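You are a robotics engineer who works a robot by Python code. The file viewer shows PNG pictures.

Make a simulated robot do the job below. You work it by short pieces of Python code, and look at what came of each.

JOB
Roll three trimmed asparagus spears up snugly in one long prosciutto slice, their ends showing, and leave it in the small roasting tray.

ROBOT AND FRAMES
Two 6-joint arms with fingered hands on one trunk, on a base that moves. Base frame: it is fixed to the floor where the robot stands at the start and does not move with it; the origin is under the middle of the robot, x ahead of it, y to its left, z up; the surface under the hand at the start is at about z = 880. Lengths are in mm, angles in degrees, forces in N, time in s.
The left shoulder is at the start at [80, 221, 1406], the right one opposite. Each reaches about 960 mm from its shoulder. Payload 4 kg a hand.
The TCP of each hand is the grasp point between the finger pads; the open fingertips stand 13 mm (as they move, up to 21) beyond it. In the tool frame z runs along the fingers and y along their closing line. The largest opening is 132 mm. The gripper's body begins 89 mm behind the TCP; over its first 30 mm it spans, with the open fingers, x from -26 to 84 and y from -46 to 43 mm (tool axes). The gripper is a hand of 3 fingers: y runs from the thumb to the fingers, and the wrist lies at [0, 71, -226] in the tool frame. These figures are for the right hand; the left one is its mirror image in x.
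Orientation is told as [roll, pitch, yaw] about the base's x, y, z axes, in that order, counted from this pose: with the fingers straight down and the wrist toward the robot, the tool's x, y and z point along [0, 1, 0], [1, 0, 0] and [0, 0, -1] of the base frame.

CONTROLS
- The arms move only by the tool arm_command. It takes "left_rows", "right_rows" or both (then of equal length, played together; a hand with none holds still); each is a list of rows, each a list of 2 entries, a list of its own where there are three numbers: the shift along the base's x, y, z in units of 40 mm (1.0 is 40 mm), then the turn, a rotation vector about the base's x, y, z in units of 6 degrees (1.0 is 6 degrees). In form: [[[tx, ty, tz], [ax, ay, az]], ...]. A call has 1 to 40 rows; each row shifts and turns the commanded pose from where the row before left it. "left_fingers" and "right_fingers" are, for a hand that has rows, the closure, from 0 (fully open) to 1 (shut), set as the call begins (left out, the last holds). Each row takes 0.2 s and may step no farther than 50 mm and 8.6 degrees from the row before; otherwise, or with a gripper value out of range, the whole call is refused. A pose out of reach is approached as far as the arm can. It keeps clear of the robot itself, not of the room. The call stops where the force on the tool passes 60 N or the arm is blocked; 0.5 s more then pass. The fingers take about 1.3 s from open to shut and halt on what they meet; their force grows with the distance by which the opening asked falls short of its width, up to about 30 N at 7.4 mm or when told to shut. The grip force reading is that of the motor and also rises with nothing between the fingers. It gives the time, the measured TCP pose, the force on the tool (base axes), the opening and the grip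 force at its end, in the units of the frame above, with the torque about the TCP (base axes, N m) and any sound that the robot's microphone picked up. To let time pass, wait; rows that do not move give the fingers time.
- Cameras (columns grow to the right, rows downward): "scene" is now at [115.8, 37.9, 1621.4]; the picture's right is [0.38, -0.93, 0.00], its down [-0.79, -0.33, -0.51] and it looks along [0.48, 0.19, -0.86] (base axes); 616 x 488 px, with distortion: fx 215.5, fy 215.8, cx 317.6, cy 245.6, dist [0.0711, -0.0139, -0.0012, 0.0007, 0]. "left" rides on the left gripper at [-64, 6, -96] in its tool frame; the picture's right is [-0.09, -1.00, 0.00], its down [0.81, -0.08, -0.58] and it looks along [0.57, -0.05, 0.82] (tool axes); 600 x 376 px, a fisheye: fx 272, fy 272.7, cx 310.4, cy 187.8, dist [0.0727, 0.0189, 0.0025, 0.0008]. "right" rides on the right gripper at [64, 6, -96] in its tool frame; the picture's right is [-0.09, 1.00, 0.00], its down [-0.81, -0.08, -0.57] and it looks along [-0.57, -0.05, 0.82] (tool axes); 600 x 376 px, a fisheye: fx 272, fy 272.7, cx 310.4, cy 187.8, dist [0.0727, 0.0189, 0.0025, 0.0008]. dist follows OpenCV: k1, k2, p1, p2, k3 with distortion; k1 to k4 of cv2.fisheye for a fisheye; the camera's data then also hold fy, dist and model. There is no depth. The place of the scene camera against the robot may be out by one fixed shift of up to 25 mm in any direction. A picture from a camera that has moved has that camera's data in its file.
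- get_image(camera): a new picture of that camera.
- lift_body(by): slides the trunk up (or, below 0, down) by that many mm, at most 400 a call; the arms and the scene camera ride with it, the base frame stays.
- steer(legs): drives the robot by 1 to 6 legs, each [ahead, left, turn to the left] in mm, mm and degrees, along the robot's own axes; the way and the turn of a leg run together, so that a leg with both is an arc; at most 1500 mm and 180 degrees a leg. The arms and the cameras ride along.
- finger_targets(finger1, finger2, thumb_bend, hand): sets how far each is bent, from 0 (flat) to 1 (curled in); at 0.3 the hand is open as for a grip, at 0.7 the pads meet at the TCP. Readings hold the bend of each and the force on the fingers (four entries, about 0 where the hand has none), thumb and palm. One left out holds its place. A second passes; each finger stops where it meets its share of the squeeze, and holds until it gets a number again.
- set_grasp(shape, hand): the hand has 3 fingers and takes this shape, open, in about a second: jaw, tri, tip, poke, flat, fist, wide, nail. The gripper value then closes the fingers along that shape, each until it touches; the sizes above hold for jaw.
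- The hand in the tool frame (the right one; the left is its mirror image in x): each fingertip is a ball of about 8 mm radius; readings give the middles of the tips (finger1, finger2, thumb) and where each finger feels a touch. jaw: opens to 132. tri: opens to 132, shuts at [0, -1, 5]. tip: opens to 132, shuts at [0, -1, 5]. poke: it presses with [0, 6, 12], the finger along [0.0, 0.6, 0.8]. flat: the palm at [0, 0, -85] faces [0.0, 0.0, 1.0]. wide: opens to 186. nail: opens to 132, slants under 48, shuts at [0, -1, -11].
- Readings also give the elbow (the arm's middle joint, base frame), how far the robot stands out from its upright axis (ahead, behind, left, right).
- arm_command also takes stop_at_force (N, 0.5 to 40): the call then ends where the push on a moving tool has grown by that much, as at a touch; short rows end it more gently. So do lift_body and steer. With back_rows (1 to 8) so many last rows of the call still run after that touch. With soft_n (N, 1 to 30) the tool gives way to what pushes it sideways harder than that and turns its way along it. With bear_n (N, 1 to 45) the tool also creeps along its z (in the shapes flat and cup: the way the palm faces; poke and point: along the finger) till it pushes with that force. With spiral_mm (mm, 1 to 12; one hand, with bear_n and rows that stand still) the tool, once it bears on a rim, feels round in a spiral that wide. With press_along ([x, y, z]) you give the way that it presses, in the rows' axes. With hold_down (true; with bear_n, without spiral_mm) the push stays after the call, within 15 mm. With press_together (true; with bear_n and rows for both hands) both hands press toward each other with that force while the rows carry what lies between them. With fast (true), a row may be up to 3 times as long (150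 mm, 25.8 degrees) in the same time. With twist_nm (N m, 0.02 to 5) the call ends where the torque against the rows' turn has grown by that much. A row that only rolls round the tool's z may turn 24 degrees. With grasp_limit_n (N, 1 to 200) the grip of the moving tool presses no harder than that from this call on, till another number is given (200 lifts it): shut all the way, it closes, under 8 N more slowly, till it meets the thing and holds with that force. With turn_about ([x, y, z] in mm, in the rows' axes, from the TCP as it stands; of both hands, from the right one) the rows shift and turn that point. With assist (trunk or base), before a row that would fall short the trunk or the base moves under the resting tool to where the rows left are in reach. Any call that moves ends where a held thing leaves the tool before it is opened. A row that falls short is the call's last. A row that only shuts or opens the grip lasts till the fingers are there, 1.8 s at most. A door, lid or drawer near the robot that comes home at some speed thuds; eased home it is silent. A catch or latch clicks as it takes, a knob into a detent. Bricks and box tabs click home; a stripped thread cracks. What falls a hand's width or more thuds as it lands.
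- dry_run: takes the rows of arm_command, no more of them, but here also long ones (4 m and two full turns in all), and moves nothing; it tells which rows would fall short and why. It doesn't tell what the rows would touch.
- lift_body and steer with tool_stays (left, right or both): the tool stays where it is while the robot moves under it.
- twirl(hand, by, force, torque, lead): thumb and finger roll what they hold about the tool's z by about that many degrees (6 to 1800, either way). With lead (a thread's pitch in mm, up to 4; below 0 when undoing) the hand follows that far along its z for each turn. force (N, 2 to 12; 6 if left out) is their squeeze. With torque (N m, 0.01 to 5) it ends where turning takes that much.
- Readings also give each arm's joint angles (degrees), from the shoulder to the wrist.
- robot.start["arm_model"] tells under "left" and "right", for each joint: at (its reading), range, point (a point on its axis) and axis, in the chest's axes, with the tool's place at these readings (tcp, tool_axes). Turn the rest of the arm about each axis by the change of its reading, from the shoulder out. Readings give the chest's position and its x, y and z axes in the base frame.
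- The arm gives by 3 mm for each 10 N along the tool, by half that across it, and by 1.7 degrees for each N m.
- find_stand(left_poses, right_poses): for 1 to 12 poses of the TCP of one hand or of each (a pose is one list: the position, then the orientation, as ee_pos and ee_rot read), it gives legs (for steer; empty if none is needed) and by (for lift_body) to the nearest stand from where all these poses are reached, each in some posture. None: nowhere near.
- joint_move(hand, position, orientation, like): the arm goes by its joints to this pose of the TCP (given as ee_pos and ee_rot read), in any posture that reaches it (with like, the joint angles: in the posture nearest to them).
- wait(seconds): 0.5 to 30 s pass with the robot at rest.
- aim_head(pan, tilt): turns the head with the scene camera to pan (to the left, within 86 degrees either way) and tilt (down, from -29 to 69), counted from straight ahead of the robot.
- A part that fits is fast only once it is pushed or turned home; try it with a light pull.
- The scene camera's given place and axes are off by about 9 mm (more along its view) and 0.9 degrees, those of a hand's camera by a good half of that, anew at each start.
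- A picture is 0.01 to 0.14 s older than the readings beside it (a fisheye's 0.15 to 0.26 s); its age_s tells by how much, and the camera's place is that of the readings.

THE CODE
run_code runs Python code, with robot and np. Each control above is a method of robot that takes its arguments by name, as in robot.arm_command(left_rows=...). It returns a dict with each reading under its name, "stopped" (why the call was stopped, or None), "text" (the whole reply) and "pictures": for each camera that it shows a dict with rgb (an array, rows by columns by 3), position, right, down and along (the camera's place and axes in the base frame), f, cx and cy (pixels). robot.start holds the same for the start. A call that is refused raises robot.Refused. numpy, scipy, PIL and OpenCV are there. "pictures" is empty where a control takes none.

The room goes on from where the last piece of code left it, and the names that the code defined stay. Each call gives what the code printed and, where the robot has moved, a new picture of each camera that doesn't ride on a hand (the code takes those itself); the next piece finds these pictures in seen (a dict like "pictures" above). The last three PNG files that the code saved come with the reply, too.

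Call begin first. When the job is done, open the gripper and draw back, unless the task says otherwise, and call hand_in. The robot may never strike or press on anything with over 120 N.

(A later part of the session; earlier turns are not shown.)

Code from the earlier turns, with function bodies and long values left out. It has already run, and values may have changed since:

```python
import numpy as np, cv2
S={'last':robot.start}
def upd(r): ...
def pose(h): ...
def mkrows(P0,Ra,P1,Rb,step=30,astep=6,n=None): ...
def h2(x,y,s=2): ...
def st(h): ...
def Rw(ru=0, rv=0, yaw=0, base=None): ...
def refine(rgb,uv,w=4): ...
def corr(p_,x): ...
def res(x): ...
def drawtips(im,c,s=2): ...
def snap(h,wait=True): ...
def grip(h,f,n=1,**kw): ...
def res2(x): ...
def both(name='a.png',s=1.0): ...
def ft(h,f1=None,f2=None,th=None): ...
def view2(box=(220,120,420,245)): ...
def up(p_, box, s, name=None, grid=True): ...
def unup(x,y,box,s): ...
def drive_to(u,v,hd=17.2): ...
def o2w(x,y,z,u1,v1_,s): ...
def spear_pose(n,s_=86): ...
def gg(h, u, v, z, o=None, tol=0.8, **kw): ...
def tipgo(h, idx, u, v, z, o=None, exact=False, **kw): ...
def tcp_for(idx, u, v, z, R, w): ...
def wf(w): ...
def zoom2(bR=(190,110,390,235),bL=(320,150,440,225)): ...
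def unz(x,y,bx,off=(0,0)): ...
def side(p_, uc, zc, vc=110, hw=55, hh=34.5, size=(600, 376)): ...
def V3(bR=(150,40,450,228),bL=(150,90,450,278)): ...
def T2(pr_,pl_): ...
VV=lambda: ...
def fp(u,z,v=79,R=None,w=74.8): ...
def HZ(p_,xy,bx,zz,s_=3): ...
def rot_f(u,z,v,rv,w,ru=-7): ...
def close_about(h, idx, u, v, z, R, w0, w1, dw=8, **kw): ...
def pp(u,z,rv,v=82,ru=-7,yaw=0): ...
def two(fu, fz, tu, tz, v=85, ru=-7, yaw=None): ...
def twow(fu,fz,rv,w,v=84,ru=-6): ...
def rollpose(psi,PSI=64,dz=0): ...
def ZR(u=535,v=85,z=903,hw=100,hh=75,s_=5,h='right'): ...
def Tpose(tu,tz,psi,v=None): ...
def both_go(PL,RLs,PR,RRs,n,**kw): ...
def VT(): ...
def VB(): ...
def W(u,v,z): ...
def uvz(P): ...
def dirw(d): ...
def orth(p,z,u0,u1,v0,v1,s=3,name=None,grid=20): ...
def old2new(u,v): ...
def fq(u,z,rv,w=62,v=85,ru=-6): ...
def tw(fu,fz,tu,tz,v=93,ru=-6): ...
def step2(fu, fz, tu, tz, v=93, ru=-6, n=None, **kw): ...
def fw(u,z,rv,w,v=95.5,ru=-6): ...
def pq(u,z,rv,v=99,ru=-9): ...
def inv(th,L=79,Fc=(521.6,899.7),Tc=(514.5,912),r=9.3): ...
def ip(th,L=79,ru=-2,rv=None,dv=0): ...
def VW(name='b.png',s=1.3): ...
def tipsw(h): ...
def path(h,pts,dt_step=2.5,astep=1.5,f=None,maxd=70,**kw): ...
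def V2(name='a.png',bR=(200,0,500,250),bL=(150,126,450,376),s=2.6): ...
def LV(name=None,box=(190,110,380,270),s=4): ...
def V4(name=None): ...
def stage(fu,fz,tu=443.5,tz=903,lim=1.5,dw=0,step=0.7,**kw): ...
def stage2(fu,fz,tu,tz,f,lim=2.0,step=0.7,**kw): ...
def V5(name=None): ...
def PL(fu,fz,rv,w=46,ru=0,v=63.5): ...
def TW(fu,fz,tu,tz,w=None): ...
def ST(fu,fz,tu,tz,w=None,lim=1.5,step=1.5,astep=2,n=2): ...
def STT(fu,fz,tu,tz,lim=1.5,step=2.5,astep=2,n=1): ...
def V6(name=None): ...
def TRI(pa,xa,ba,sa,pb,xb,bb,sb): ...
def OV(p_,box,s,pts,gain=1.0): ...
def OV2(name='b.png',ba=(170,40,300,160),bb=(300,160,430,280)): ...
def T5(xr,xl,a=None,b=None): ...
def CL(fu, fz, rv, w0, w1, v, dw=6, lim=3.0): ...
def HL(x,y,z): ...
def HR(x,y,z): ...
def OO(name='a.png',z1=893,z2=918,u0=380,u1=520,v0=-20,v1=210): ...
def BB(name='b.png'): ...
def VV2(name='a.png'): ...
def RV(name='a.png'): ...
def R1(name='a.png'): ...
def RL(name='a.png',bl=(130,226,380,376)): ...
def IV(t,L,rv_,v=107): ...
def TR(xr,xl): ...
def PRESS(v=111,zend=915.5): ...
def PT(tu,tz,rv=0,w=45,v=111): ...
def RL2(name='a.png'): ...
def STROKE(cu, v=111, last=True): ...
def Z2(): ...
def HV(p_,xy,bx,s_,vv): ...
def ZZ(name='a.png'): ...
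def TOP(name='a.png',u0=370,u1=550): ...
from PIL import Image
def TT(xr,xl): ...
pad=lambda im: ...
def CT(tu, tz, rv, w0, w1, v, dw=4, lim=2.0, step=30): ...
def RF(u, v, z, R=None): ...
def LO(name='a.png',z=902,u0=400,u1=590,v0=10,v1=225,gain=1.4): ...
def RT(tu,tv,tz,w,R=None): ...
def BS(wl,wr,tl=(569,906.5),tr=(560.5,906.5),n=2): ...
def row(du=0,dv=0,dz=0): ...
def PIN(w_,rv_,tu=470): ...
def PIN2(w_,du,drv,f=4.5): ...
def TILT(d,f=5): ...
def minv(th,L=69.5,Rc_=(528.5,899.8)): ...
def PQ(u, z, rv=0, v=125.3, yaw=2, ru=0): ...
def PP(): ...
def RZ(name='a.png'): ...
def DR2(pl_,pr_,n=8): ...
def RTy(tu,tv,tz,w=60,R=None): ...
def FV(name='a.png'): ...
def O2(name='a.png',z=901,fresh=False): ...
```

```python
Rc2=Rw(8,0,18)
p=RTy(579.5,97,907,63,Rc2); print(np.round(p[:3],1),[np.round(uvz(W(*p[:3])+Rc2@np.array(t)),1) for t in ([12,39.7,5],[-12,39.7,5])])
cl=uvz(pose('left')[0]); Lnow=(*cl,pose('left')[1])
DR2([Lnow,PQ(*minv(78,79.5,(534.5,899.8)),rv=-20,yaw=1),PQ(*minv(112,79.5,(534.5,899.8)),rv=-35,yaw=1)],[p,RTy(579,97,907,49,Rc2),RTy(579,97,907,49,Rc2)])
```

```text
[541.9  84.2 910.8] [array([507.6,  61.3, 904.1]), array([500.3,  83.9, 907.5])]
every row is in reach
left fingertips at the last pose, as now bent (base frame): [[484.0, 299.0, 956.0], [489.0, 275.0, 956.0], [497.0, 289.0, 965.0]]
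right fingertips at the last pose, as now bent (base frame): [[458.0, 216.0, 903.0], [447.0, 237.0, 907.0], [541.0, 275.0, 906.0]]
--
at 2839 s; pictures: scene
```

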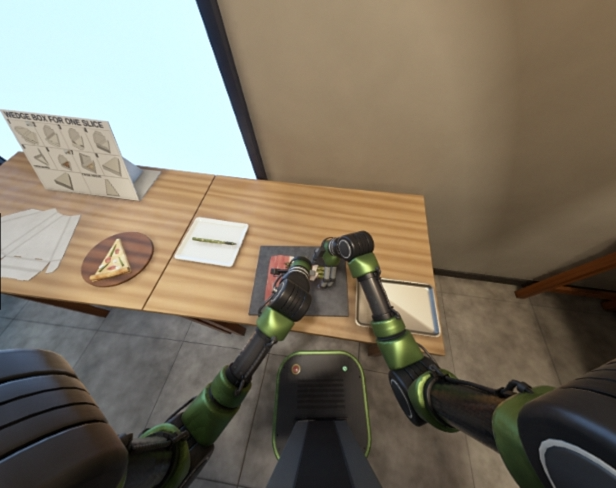

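```python
r=path('right',[RTy(580,102,914,84,Rw(20,6,24)),RTy(583,97,908,84,Rw(12,2,20)),RTy(581,97,907,84,Rc2)],dt_step=3,astep=2)
def RC(w_,tu=579.5,tz=907.3,n=2):
    p=RTy(tu,97,tz,w_,Rc2); P0,Ra=pose('right')
    r=upd(robot.arm_command(right_rows=mkrows(P0,Ra,W(*p[:3]),p[3],30,4,n),right_fingers=float(wf(w_)),grasp_limit_n=2))
    print(w_,np.round(tipsw('right'),1).tolist(),r['right_finger forces'],r['stopped'],'reach' if 'out of reach' in r['text'] else '')
for w_ in (76,69,63): RC(w_,581)
RZ()
```

```text
right uvz [532.8  80.9 909.4] rot [-7.7, 0.2, -151.3] F [ 0.2 -0.3 -0.2] w 84.9 gf 0.0 ff [0.0, 0.1, 0.0, 0.0, 0.1, 0.1] 
   tips [[489.0, 54.8, 902.0], [481.3, 77.1, 905.7], [581.6, 97.0, 905.1]] q [-31, -5, 0, 112, -8, -67, -157] 
76 [[497.9, 55.8, 904.9], [490.6, 78.9, 907.8], [583.0, 97.1, 908.2]] [0.0, 0.0, 0.0, 0.0, 0.0, 0.0] None 
69 [[502.7, 60.0, 905.0], [495.8, 82.9, 907.4], [580.9, 97.6, 907.4]] [0.0, 0.0, 0.0, 0.0, 0.0, 0.0] None 
63 [[508.1, 62.3, 905.0], [500.1, 83.9, 908.8], [580.3, 97.2, 908.3]] [0.0, 0.0, 0.1, 0.1, 0.1, 0.1] None
at 2845 s; pictures: scene, a.png
```

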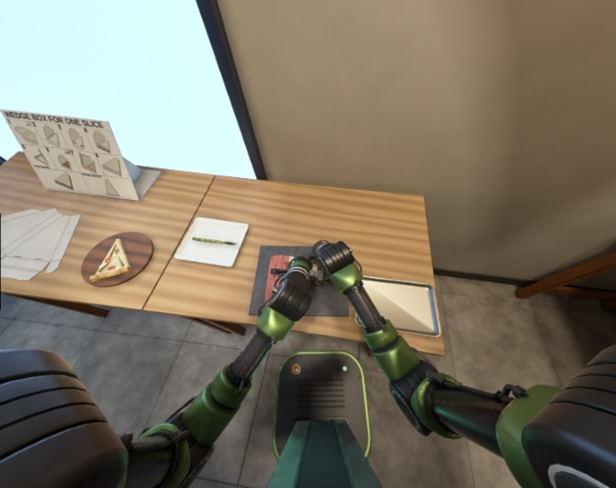

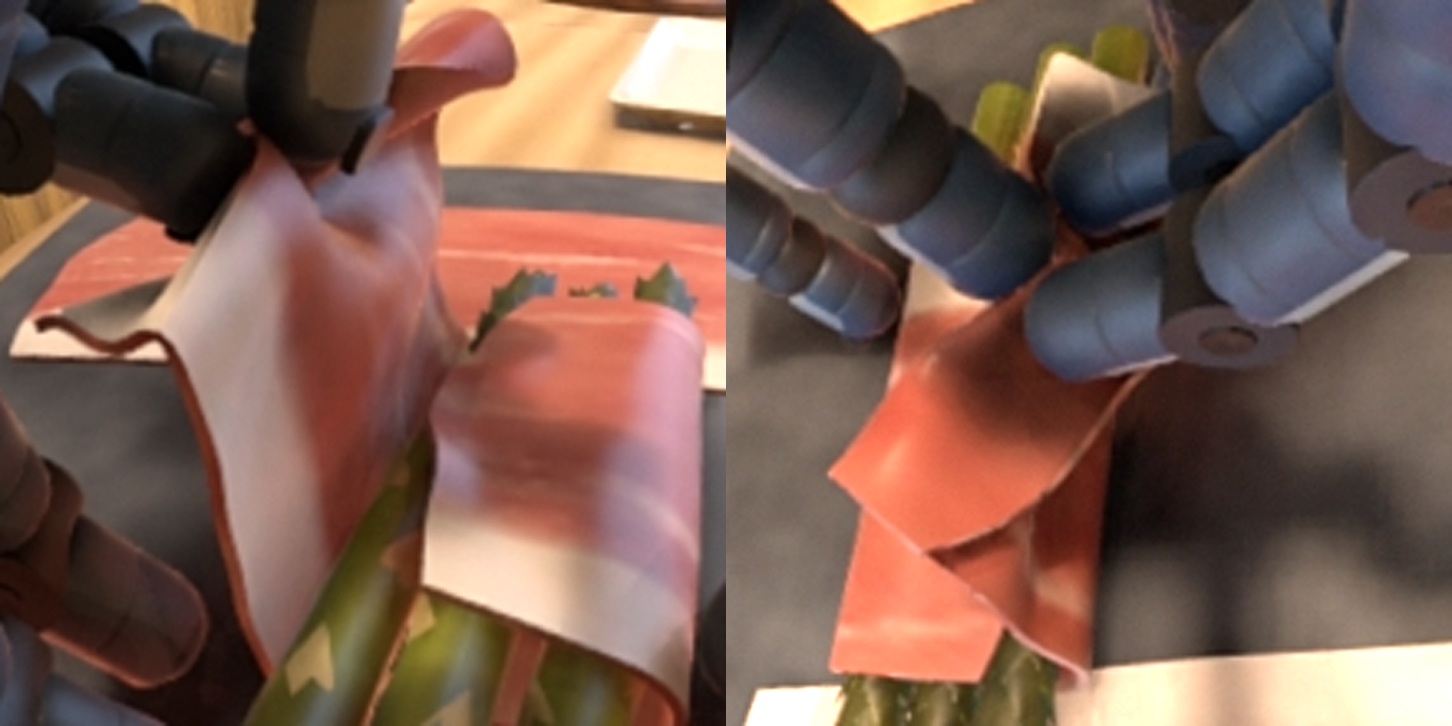

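```python
RC(58,578.5,906.5)
r=path('left',[PQ(*minv(78,77,(532,899.8)),rv=-20,yaw=0)],dt_step=1.5); print(PP())
RC(53,578,906.5)
def FV(name='a.png',box=(150,70,450,340)):
    a=snap('right'); b=snap('left',False); S['R'],S['L']=a,b
    i1=OV(a,box,2.7,[],1.1); i2=OV(b,(160,156,380,376),3.3,[],1.6); h=min(i1.shape[0],i2.shape[0])
    Image.fromarray(np.hstack([i1[:h],i2[:h]])).save(name)
FV(); O2('b.png')
```

```text
58 [[513.1, 62.6, 904.1], [505.9, 85.1, 907.2], [580.4, 97.1, 907.1]] [0.0, 0.0, 0.0, 0.0, 0.1, 0.0] None 
left uvz [503.7 126.  964.4] rot [-0.1, 20.0, -169.5] F [-0.3 -0.2  0.4] w 0.0 gf 8.2 ff [0.1, 0.0, 0.1, 0.0, 0.1, 0.0] 
   tips [[503.0, 137.9, 959.3], [502.8, 113.9, 958.9], [515.1, 126.0, 963.9]] q [-39, -19, 0, 128, -33, -58, -144] 
[510.3 126.  962.2]
53 [[514.2, 64.8, 902.9], [507.8, 87.6, 906.0], [578.6, 97.5, 905.0]] [0.1, 0.1, 0.0, 0.0, 0.0, 0.0] None
at 2848 s; pictures: scene, a.png, b.png
```

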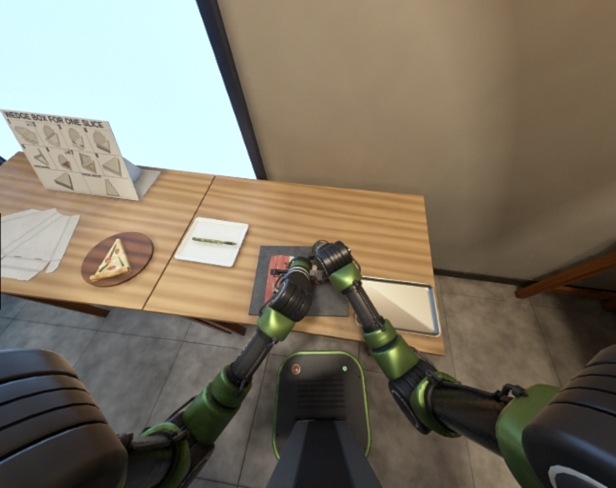

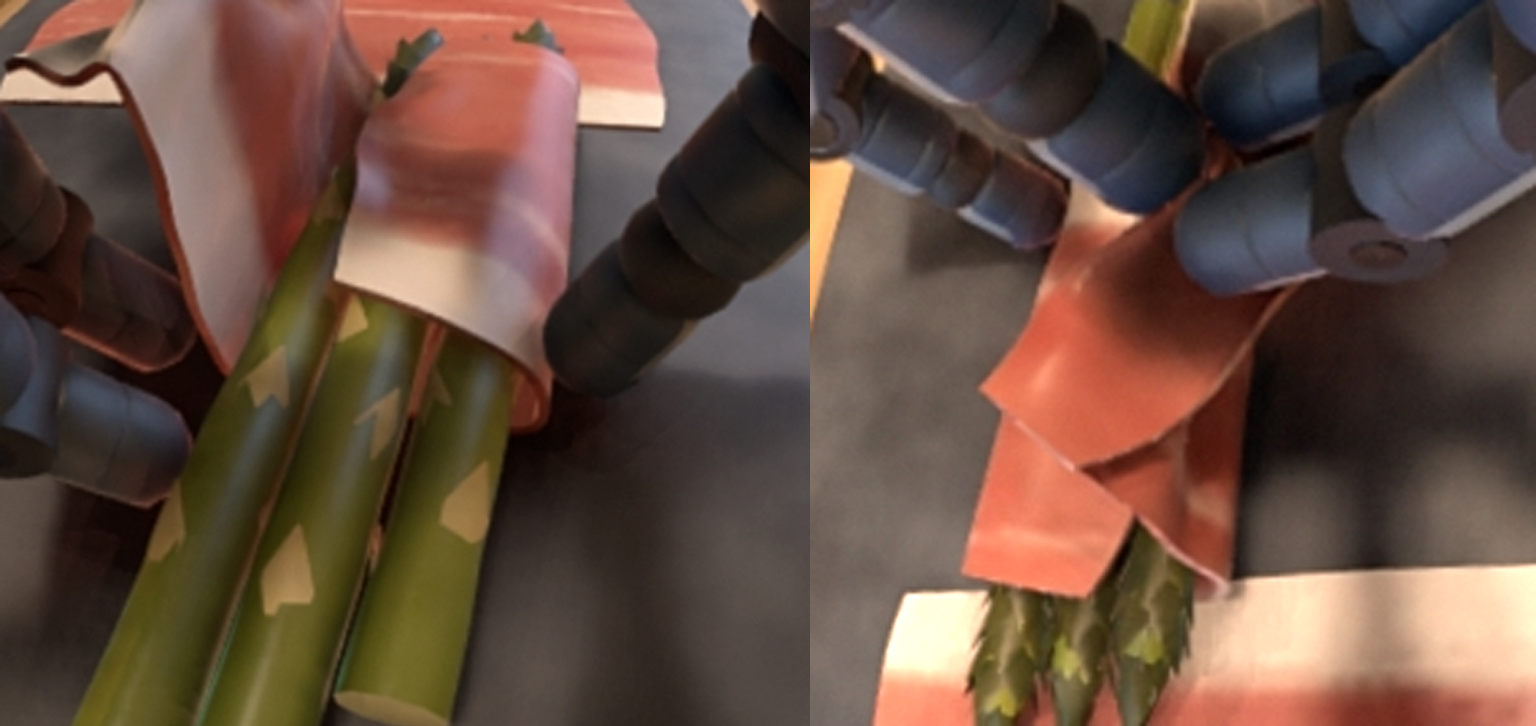

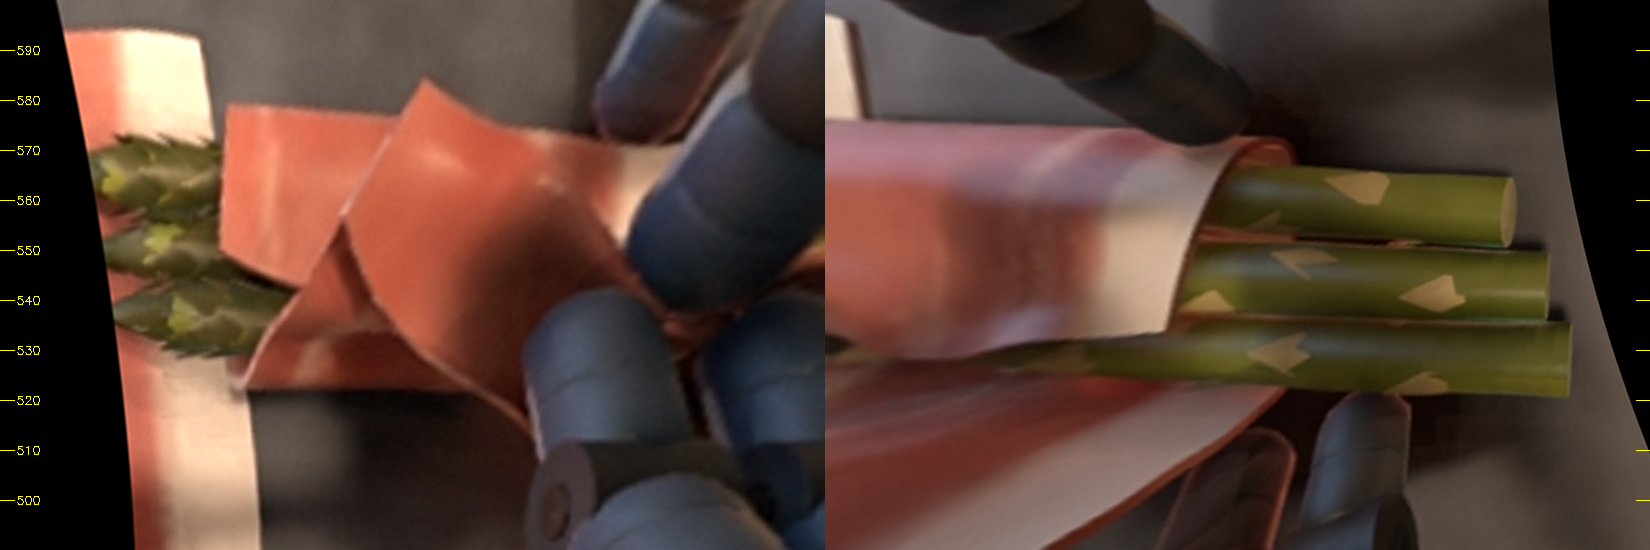

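```python
Ry=Rw(22,8,25)
print(np.round(dirw(Ry@np.array([0,1.3,10.8])),1))
RC(62,583,907.5,n=1); RC(76,587,909,n=1)
r=path('right',[RTy(590,108,912,84,Rw(15,6,22)),RTy(588,122,907,84)],dt_step=4,astep=2.5,f=wf(84)); print('reach' if 'out of reach' in r['text'] else '')
r=path('right',[RTy(582,123,908,84),RTy(577,123,912,84),RTy(572.5,123,915.5,84)],dt_step=2); print('reach' if 'out of reach' in r['text'] else '')
FV(box=(170,60,470,330)); O2('b.png')
```

```text
[-4.1  2.5 -9.7]
62 [[512.2, 61.0, 904.7], [505.8, 84.1, 907.7], [583.2, 95.6, 908.2]] [0.1, 0.1, 0.0, 0.0, 0.0, 0.0] None 
76 [[504.5, 57.1, 908.1], [496.3, 79.6, 909.8], [588.3, 97.8, 910.0]] [0.1, 0.0, 0.1, 0.1, 0.0, 0.0] None 
right uvz [544.6 100.3 916.9] rot [-21.6, -8.1, -144.5] F [-0.1  0.2 -0.5] w 83.9 gf 0.2 ff [0.0, 0.1, 0.0, 0.0, 0.0, 0.0] 
   tips [[501.7, 70.2, 915.2], [494.3, 90.8, 923.3], [589.7, 123.0, 905.5]] q [-22, 2, 0, 105, 15, -73, -167] 

right uvz [528.3 100.6 925.8] rot [-22.1, -8.0, -144.6] F [0.  0.2 0. ] w 83.9 gf 0.1 ff [0.0, 0.0, 0.0, 0.0, 0.0, 0.0] 
   tips [[485.3, 70.6, 923.9], [478.0, 91.2, 932.2], [573.4, 123.3, 914.5]] q [-23, 0, 0, 108, 14, -74, -165]
at 2855 s; pictures: scene, a.png, b.png
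```

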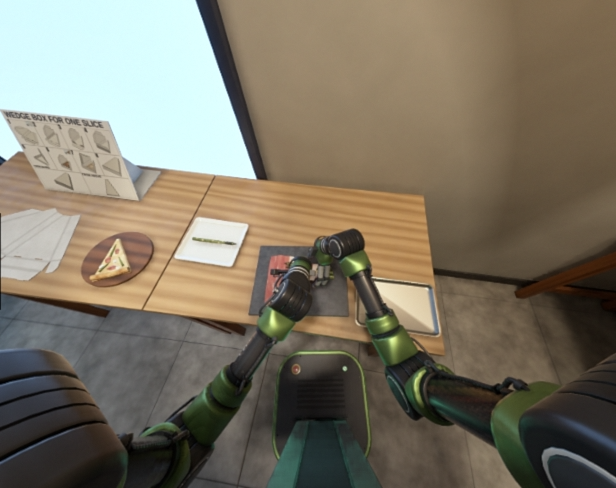

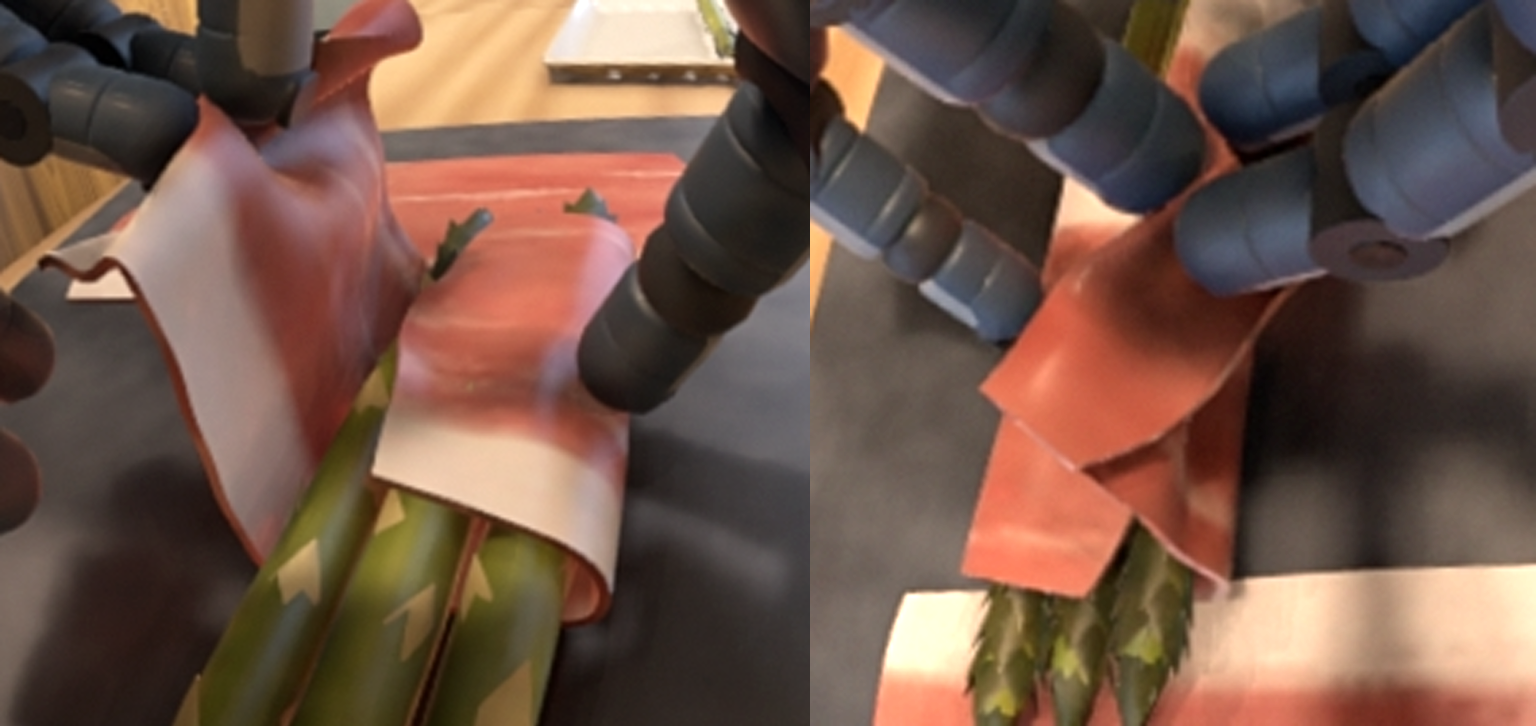

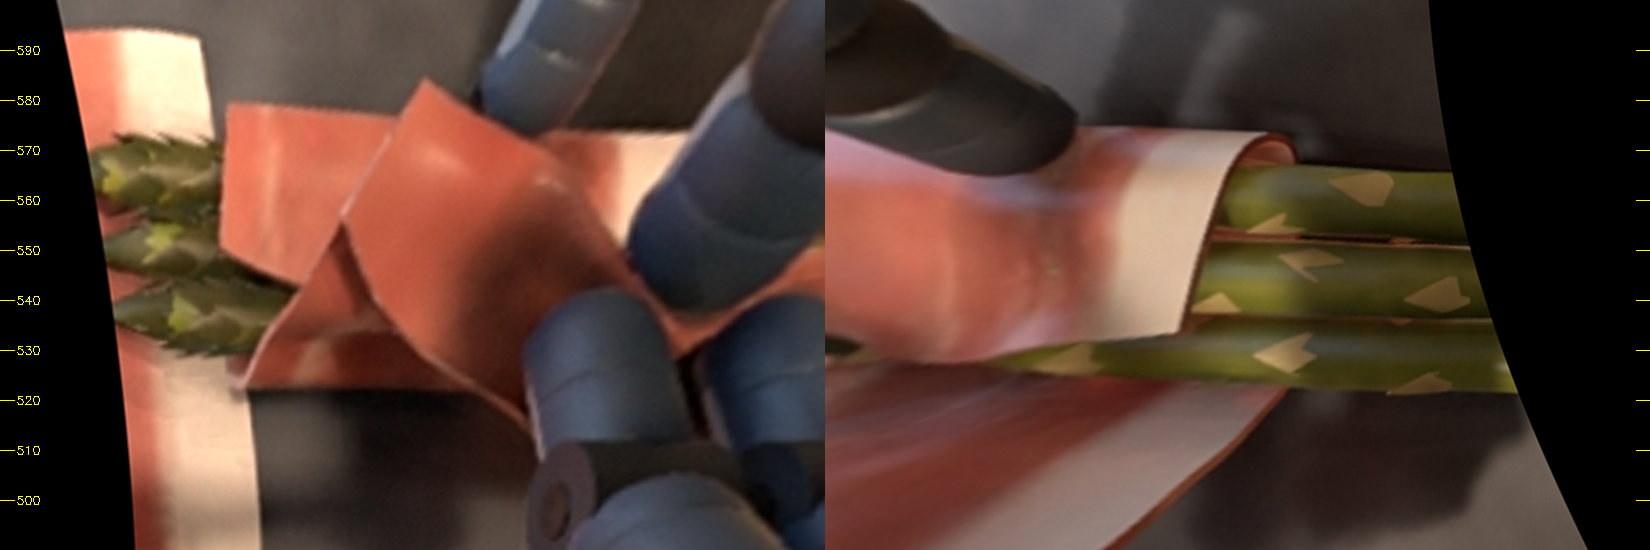

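```python
r=path('right',[RTy(580,123,912,84),RTy(582,123,905.5,84)],dt_step=4)
r=path('right',[RTy(577,123,907.5,84),RTy(572.5,123,910.5,84),RTy(568.5,123,913,84)],dt_step=1.5); print('reach' if 'out of reach' in r['text'] else '')
FV(box=(170,60,470,330)); O2('b.png')
```

```text
right uvz [537.7 101.9 916.3] rot [-22.1, -8.0, -144.5] F [ 0.5  0.4 -0.7] w 83.9 gf 0.1 ff [0.0, 0.0, 0.1, 0.0, 0.0, 0.0] 
   tips [[494.7, 71.9, 914.4], [487.4, 92.4, 922.7], [582.8, 124.7, 905.0]] q [-23, 1, 0, 106, 15, -72, -166] 
right uvz [524.8 100.  923.7] rot [-22.1, -8.0, -144.6] F [ 0.9 -0.3 -0.1] w 83.8 gf 0.0 ff [0.1, 0.1, 0.0, 0.0, 0.0, 0.1] 
   tips [[481.8, 70.1, 921.8], [474.5, 90.6, 930.1], [570.0, 122.7, 912.4]] q [-24, 0, 0, 109, 14, -73, -165]
at 2859 s; pictures: scene, a.png, b.png
```

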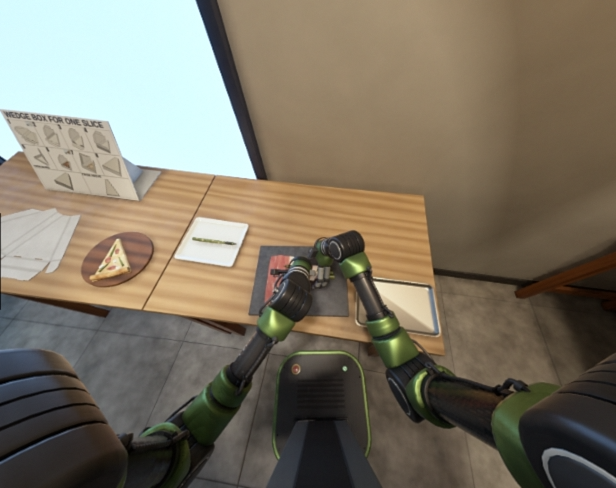

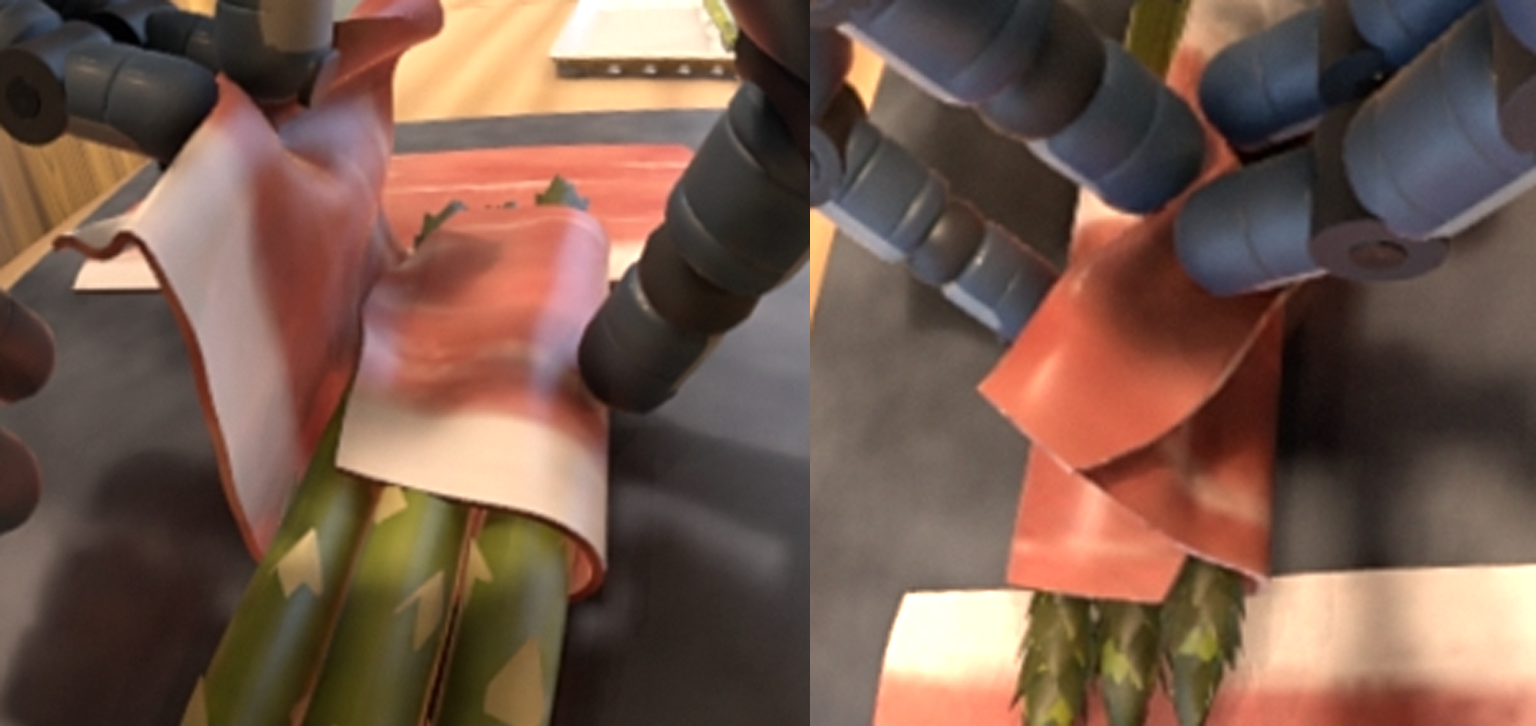

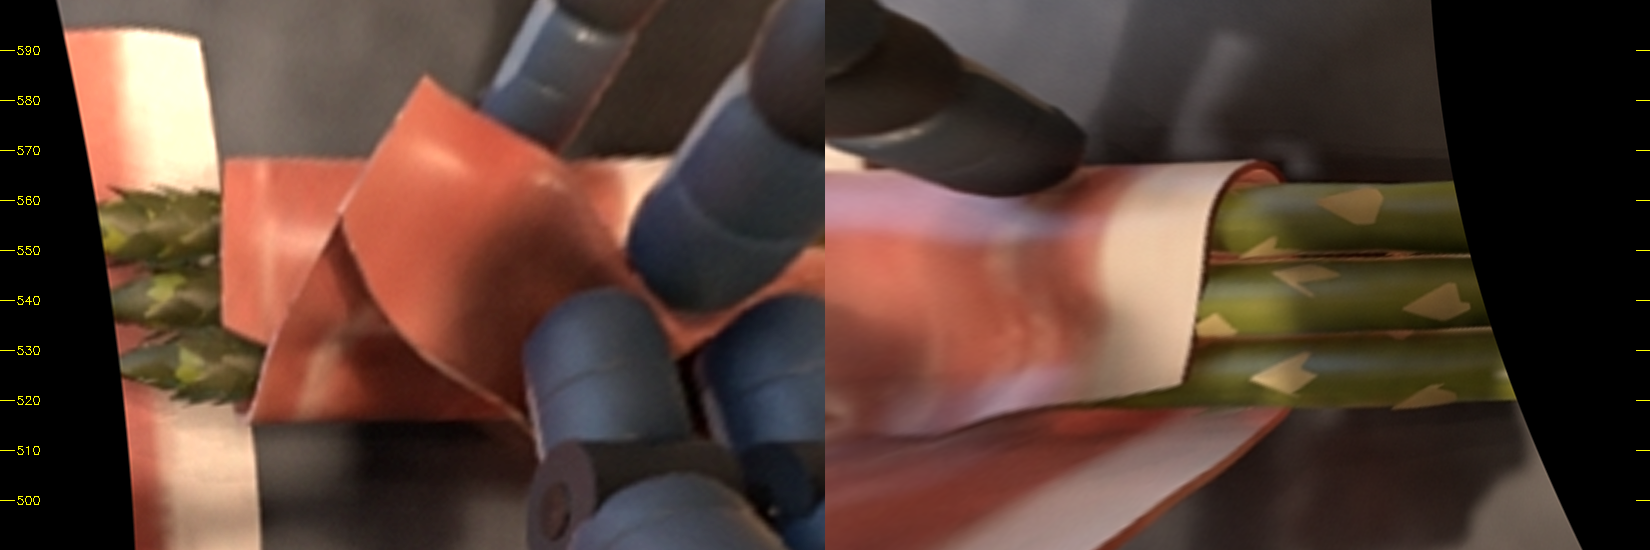

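```python
r=path('right',[RTy(575,123,909,84),RTy(578,123,906,84)],dt_step=2)
r=path('left',[PQ(*minv(82,83,(531,899.8)),rv=-20,yaw=0)],dt_step=1.2); print(PP())
FV(box=(170,60,470,330)); O2('b.png')
```

```text
right uvz [533.6 100.8 916.1] rot [-22.1, -8.0, -144.5] F [ 0.4  0.3 -0.1] w 83.6 gf 0.0 ff [0.0, 0.1, 0.0, 0.0, 0.0, 0.0] 
   tips [[490.7, 70.8, 914.2], [483.3, 91.3, 922.5], [578.7, 123.6, 904.8]] q [-23, 0, 0, 106, 15, -72, -166] 
left uvz [507.  125.1 969.8] rot [-0.2, 20.0, -169.5] F [-0.1 -0.2 -0.7] w 0.0 gf 8.1 ff [0.0, 0.0, 0.1, 0.1, 0.0, 0.0] 
   tips [[506.3, 137.0, 964.7], [506.1, 113.0, 964.3], [518.4, 125.1, 969.3]] q [-39, -19, 0, 129, -32, -59, -144] 
[513.6 125.1 967.6]
at 2863 s; pictures: scene, a.png, b.png
```

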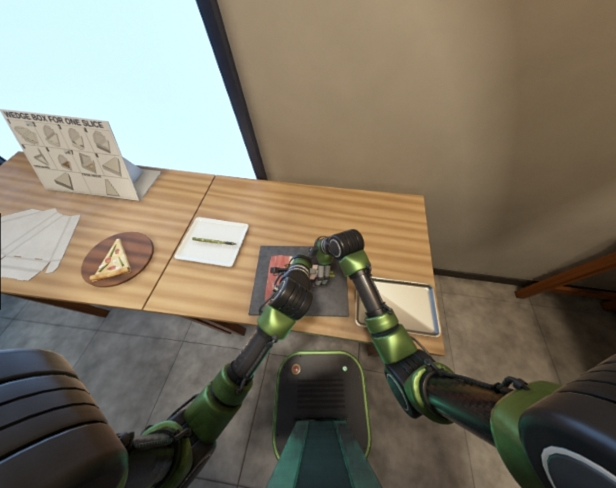

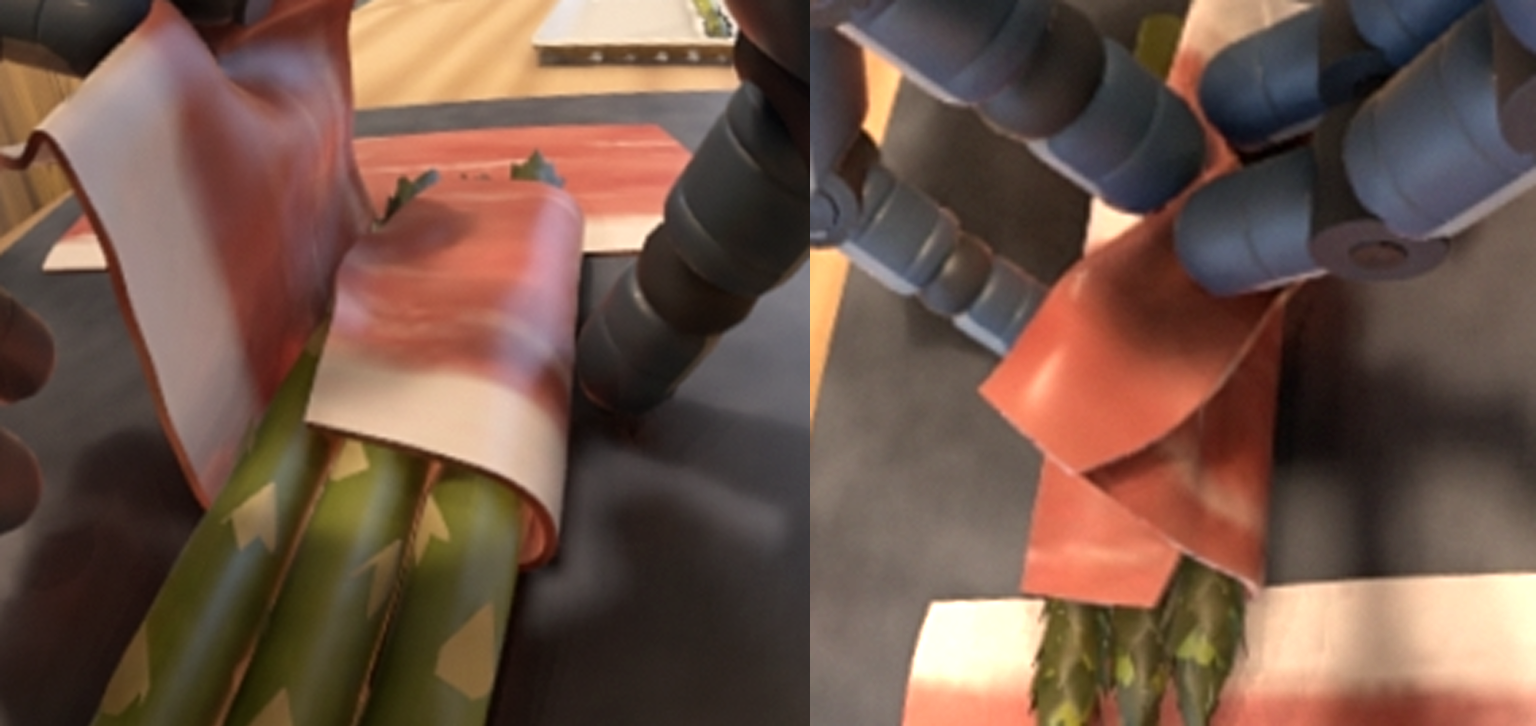

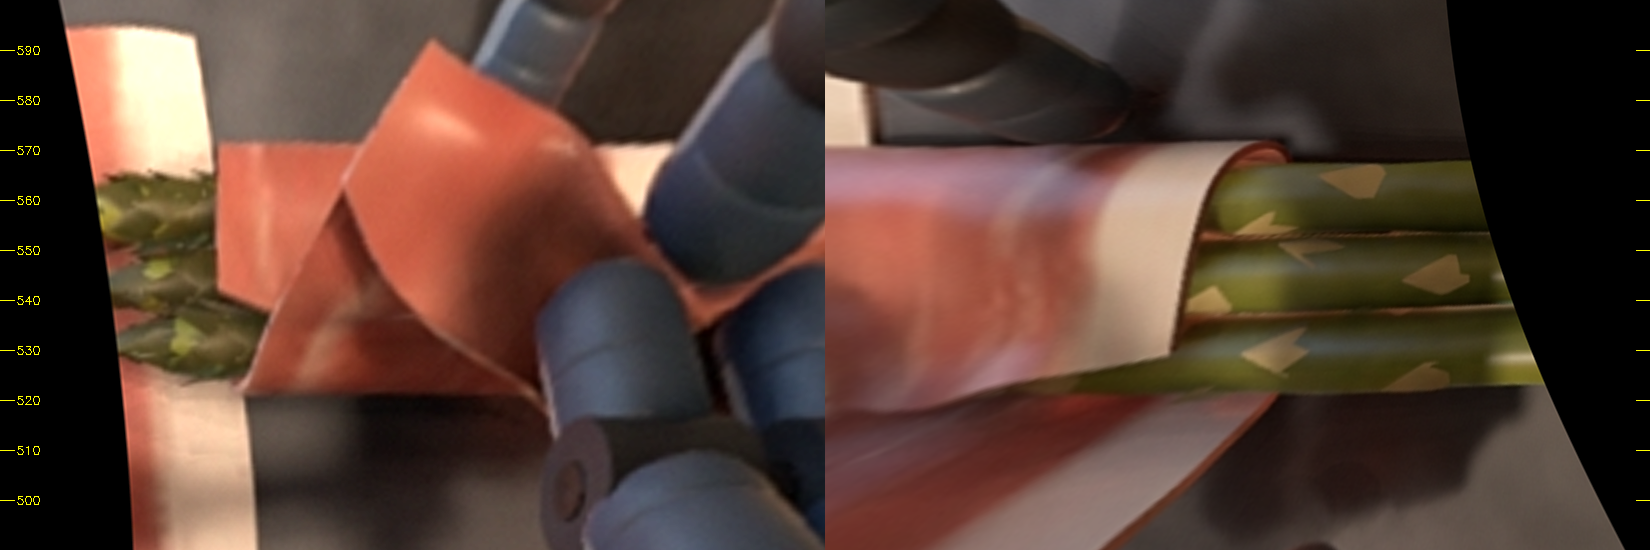

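```python
r=path('right',[RTy(575.5,123,906.5,84)],dt_step=1.5)
r=path('left',[PQ(*minv(84,87.5,(533,899.8)),rv=-20,yaw=1)],dt_step=1.2); print(PP())
FV(box=(170,40,470,310)); O2('b.png')
```

```text
right uvz [532.9 102.5 917.4] rot [-22.1, -8.0, -144.6] F [-0.1  0.  -0.5] w 83.6 gf 0.0 ff [0.1, 0.0, 0.0, 0.0, 0.0, 0.0] 
   tips [[489.9, 72.5, 915.5], [482.6, 93.1, 923.8], [578.1, 125.2, 906.1]] q [-23, 0, 0, 107, 15, -72, -166] 
left uvz [510.8 125.2 977. ] rot [0.5, 19.8, -168.3] F [-0.3 -0.6 -1. ] w 0.0 gf 8.0 ff [0.0, 0.1, 0.0, 0.0, 0.1, 0.0] 
   tips [[509.9, 137.0, 971.8], [510.2, 113.0, 971.7], [522.3, 125.4, 976.5]] q [-38, -18, 0, 129, -32, -60, -144] 
[517.5 125.3 974.8]
at 2866 s; pictures: scene, a.png, b.png
```

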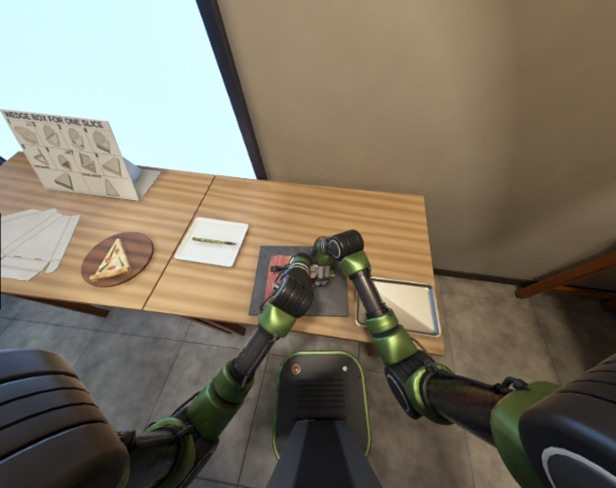

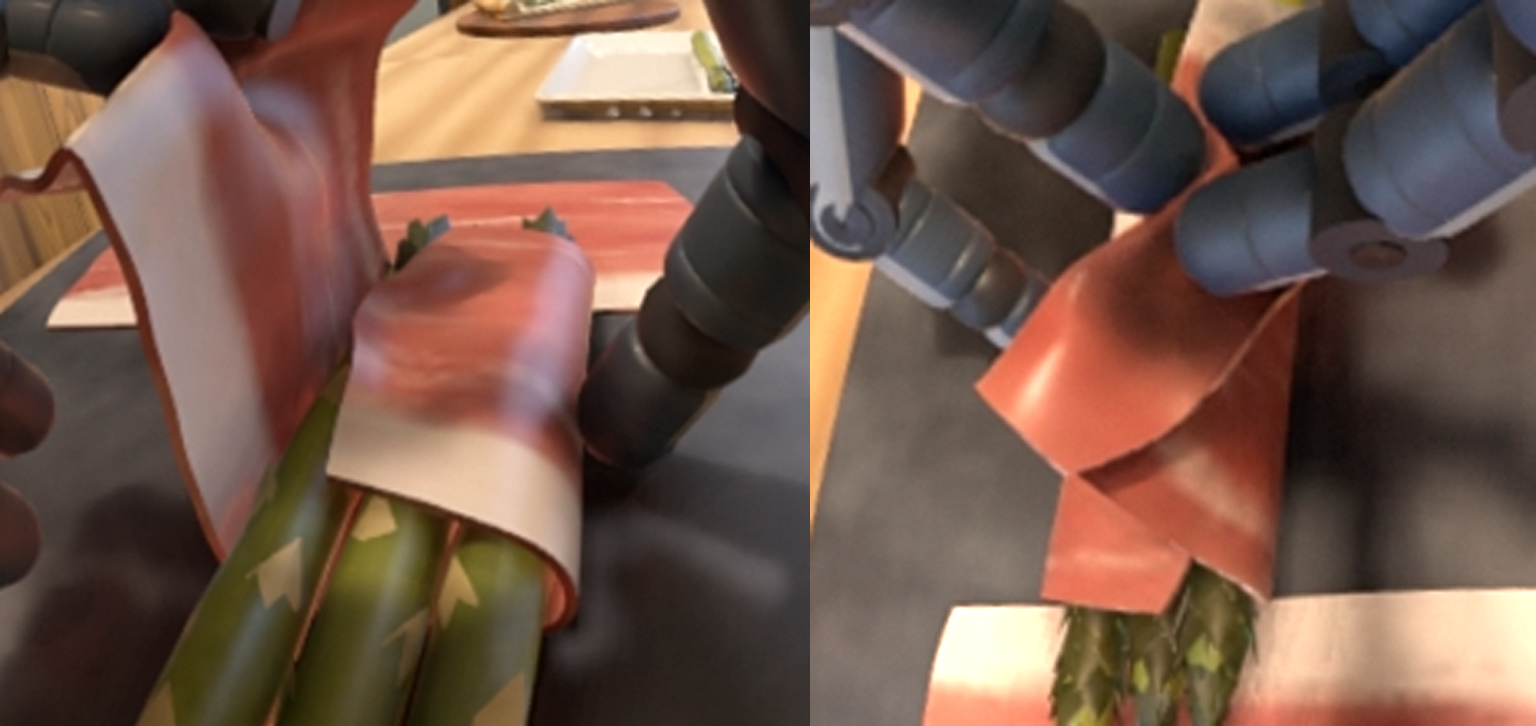

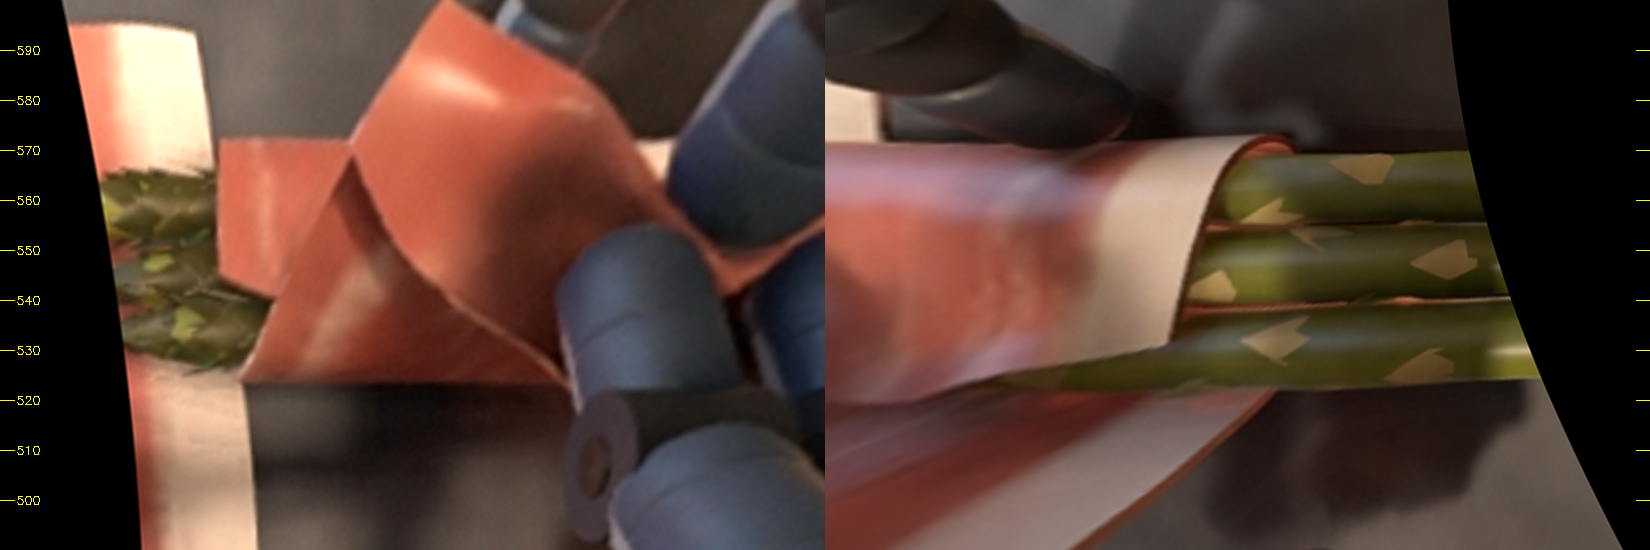

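```python
Rc_=(532.5,899.8)
pts=[PQ(*minv(th,L_,Rc_),rv=rv_,yaw=1) for th,L_,rv_ in ((93,87,-23),(103,86.5,-27),(113,86,-31))]
cr=uvz(pose('right')[0]); Rn=(*cr,pose('right')[1])
DR2(pts+[PQ(*minv(125,86,Rc_),rv=-33,yaw=1)],[Rn]*4,n=4)
r=path('left',pts,dt_step=2,astep=1.5); print(PP(),'reach' if 'out of reach' in r['text'] else '')
FV(box=(170,40,470,310))
```

```text
every row is in reach
left fingertips at the last pose, as now bent (base frame): [[495.0, 301.0, 954.0], [500.0, 277.0, 954.0], [509.0, 291.0, 963.0]]
right fingertips at the last pose, as now bent (base frame): [[442.0, 224.0, 915.0], [430.0, 243.0, 923.0], [518.0, 291.0, 906.0]]
--
left uvz [542.9 124.5 968.1] rot [0.0, 31.1, -168.3] F [ 0.  -0.4 -0.6] w 0.0 gf 8.0 ff [0.0, 0.0, 0.1, 0.0, 0.0, 0.0] 
   tips [[542.1, 136.7, 962.7], [543.3, 112.4, 962.6], [554.2, 124.7, 969.8]] q [-39, -19, 0, 123, -46, -47, -133] 
[549.8 124.7 967.3]
at 2870 s; pictures: scene, a.png
```

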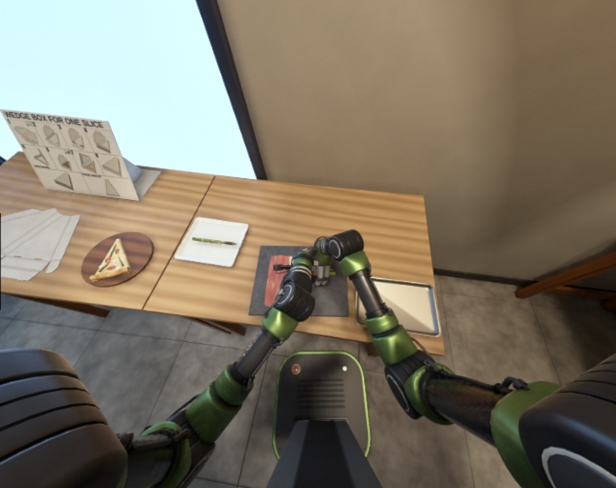

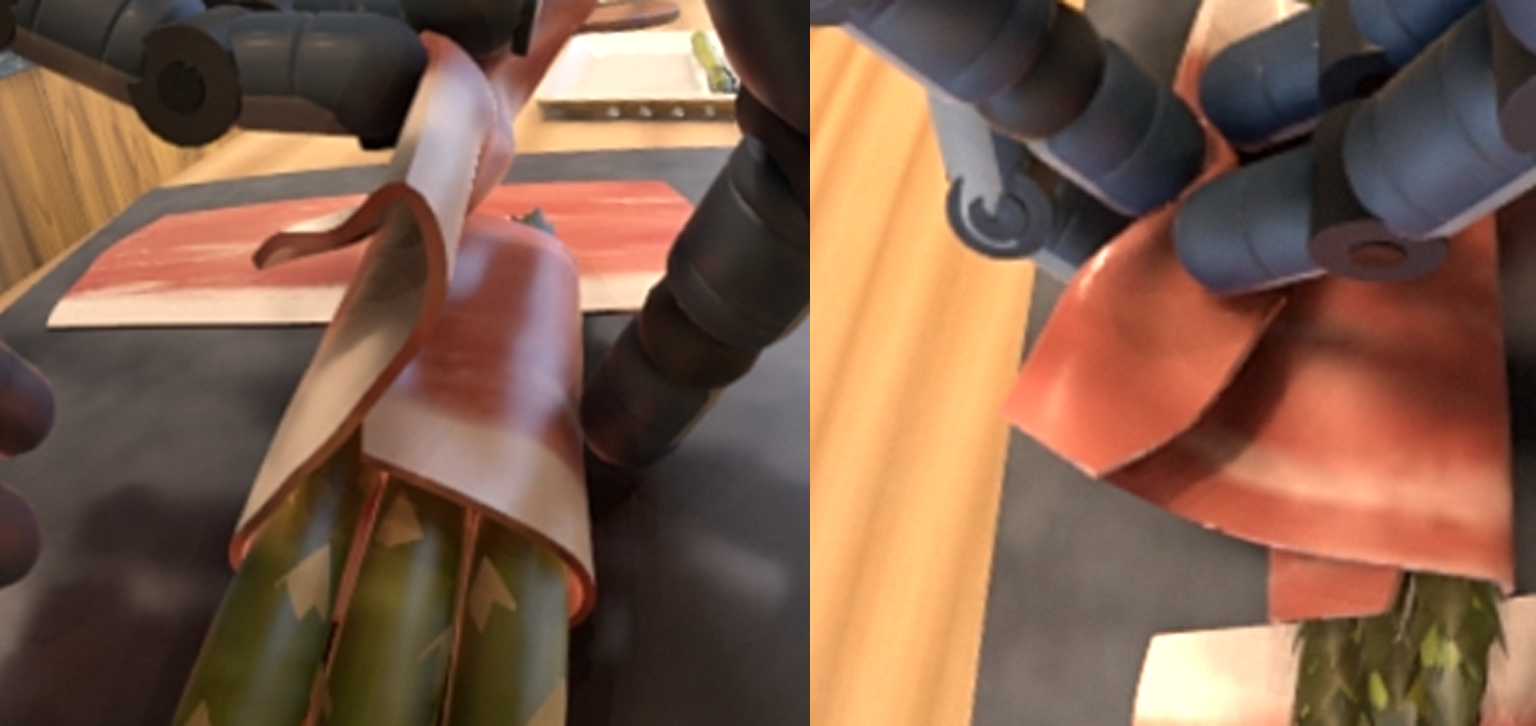

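```python
r=path('left',[PQ(*minv(123,85.5,Rc_),rv=-31,yaw=1)],dt_step=2,astep=1.5); print(PP(),'reach' if 'out of reach' in r['text'] else '')
r=path('right',[RTy(590,122,908,84),RTy(594,75,918,84)],dt_step=5,astep=2.5)
Rv=Rw(22,0,0)
r=path('right',[(548,15,935,Rv)],dt_step=6,astep=3)
FV(box=(150,30,450,300))
```

```text
left uvz [555.3 125.  962.4] rot [-0.1, 31.1, -168.5] F [-0.7  0.5 -0.5] w 0.0 gf 7.6 ff [0.0, 0.0, 0.0, 0.1, 0.0, 0.0] 
   tips [[554.6, 137.2, 957.0], [555.6, 112.9, 956.9], [566.6, 125.2, 964.1]] q [-38, -18, 0, 121, -45, -45, -134] 
[562.2 125.1 961.6] 
right uvz [547.8  52.1 929.4] rot [-21.7, -8.2, -144.4] F [ 0.4 -0.6 -0.9] w 83.4 gf 0.0 ff [0.0, 0.1, 0.1, 0.0, 0.0, 0.0] 
   tips [[504.9, 22.0, 927.7], [497.5, 42.5, 935.9], [592.8, 74.9, 918.0]] q [-16, 0, 0, 109, 18, -77, -172] 
right uvz [549.9  15.  933.7] rot [-22.4, 0.1, -169.3] F [-0.3 -0.4  0.3] w 83.4 gf 0.2 ff [0.1, 0.1, 0.1, 0.1, 0.0, 0.0] 
   tips [[499.2, 5.8, 924.5], [499.9, 27.5, 933.1], [601.5, 16.8, 929.7]] q [-15, -12, 0, 120, 2, -64, -150]
at 2878 s; pictures: scene, a.png
```

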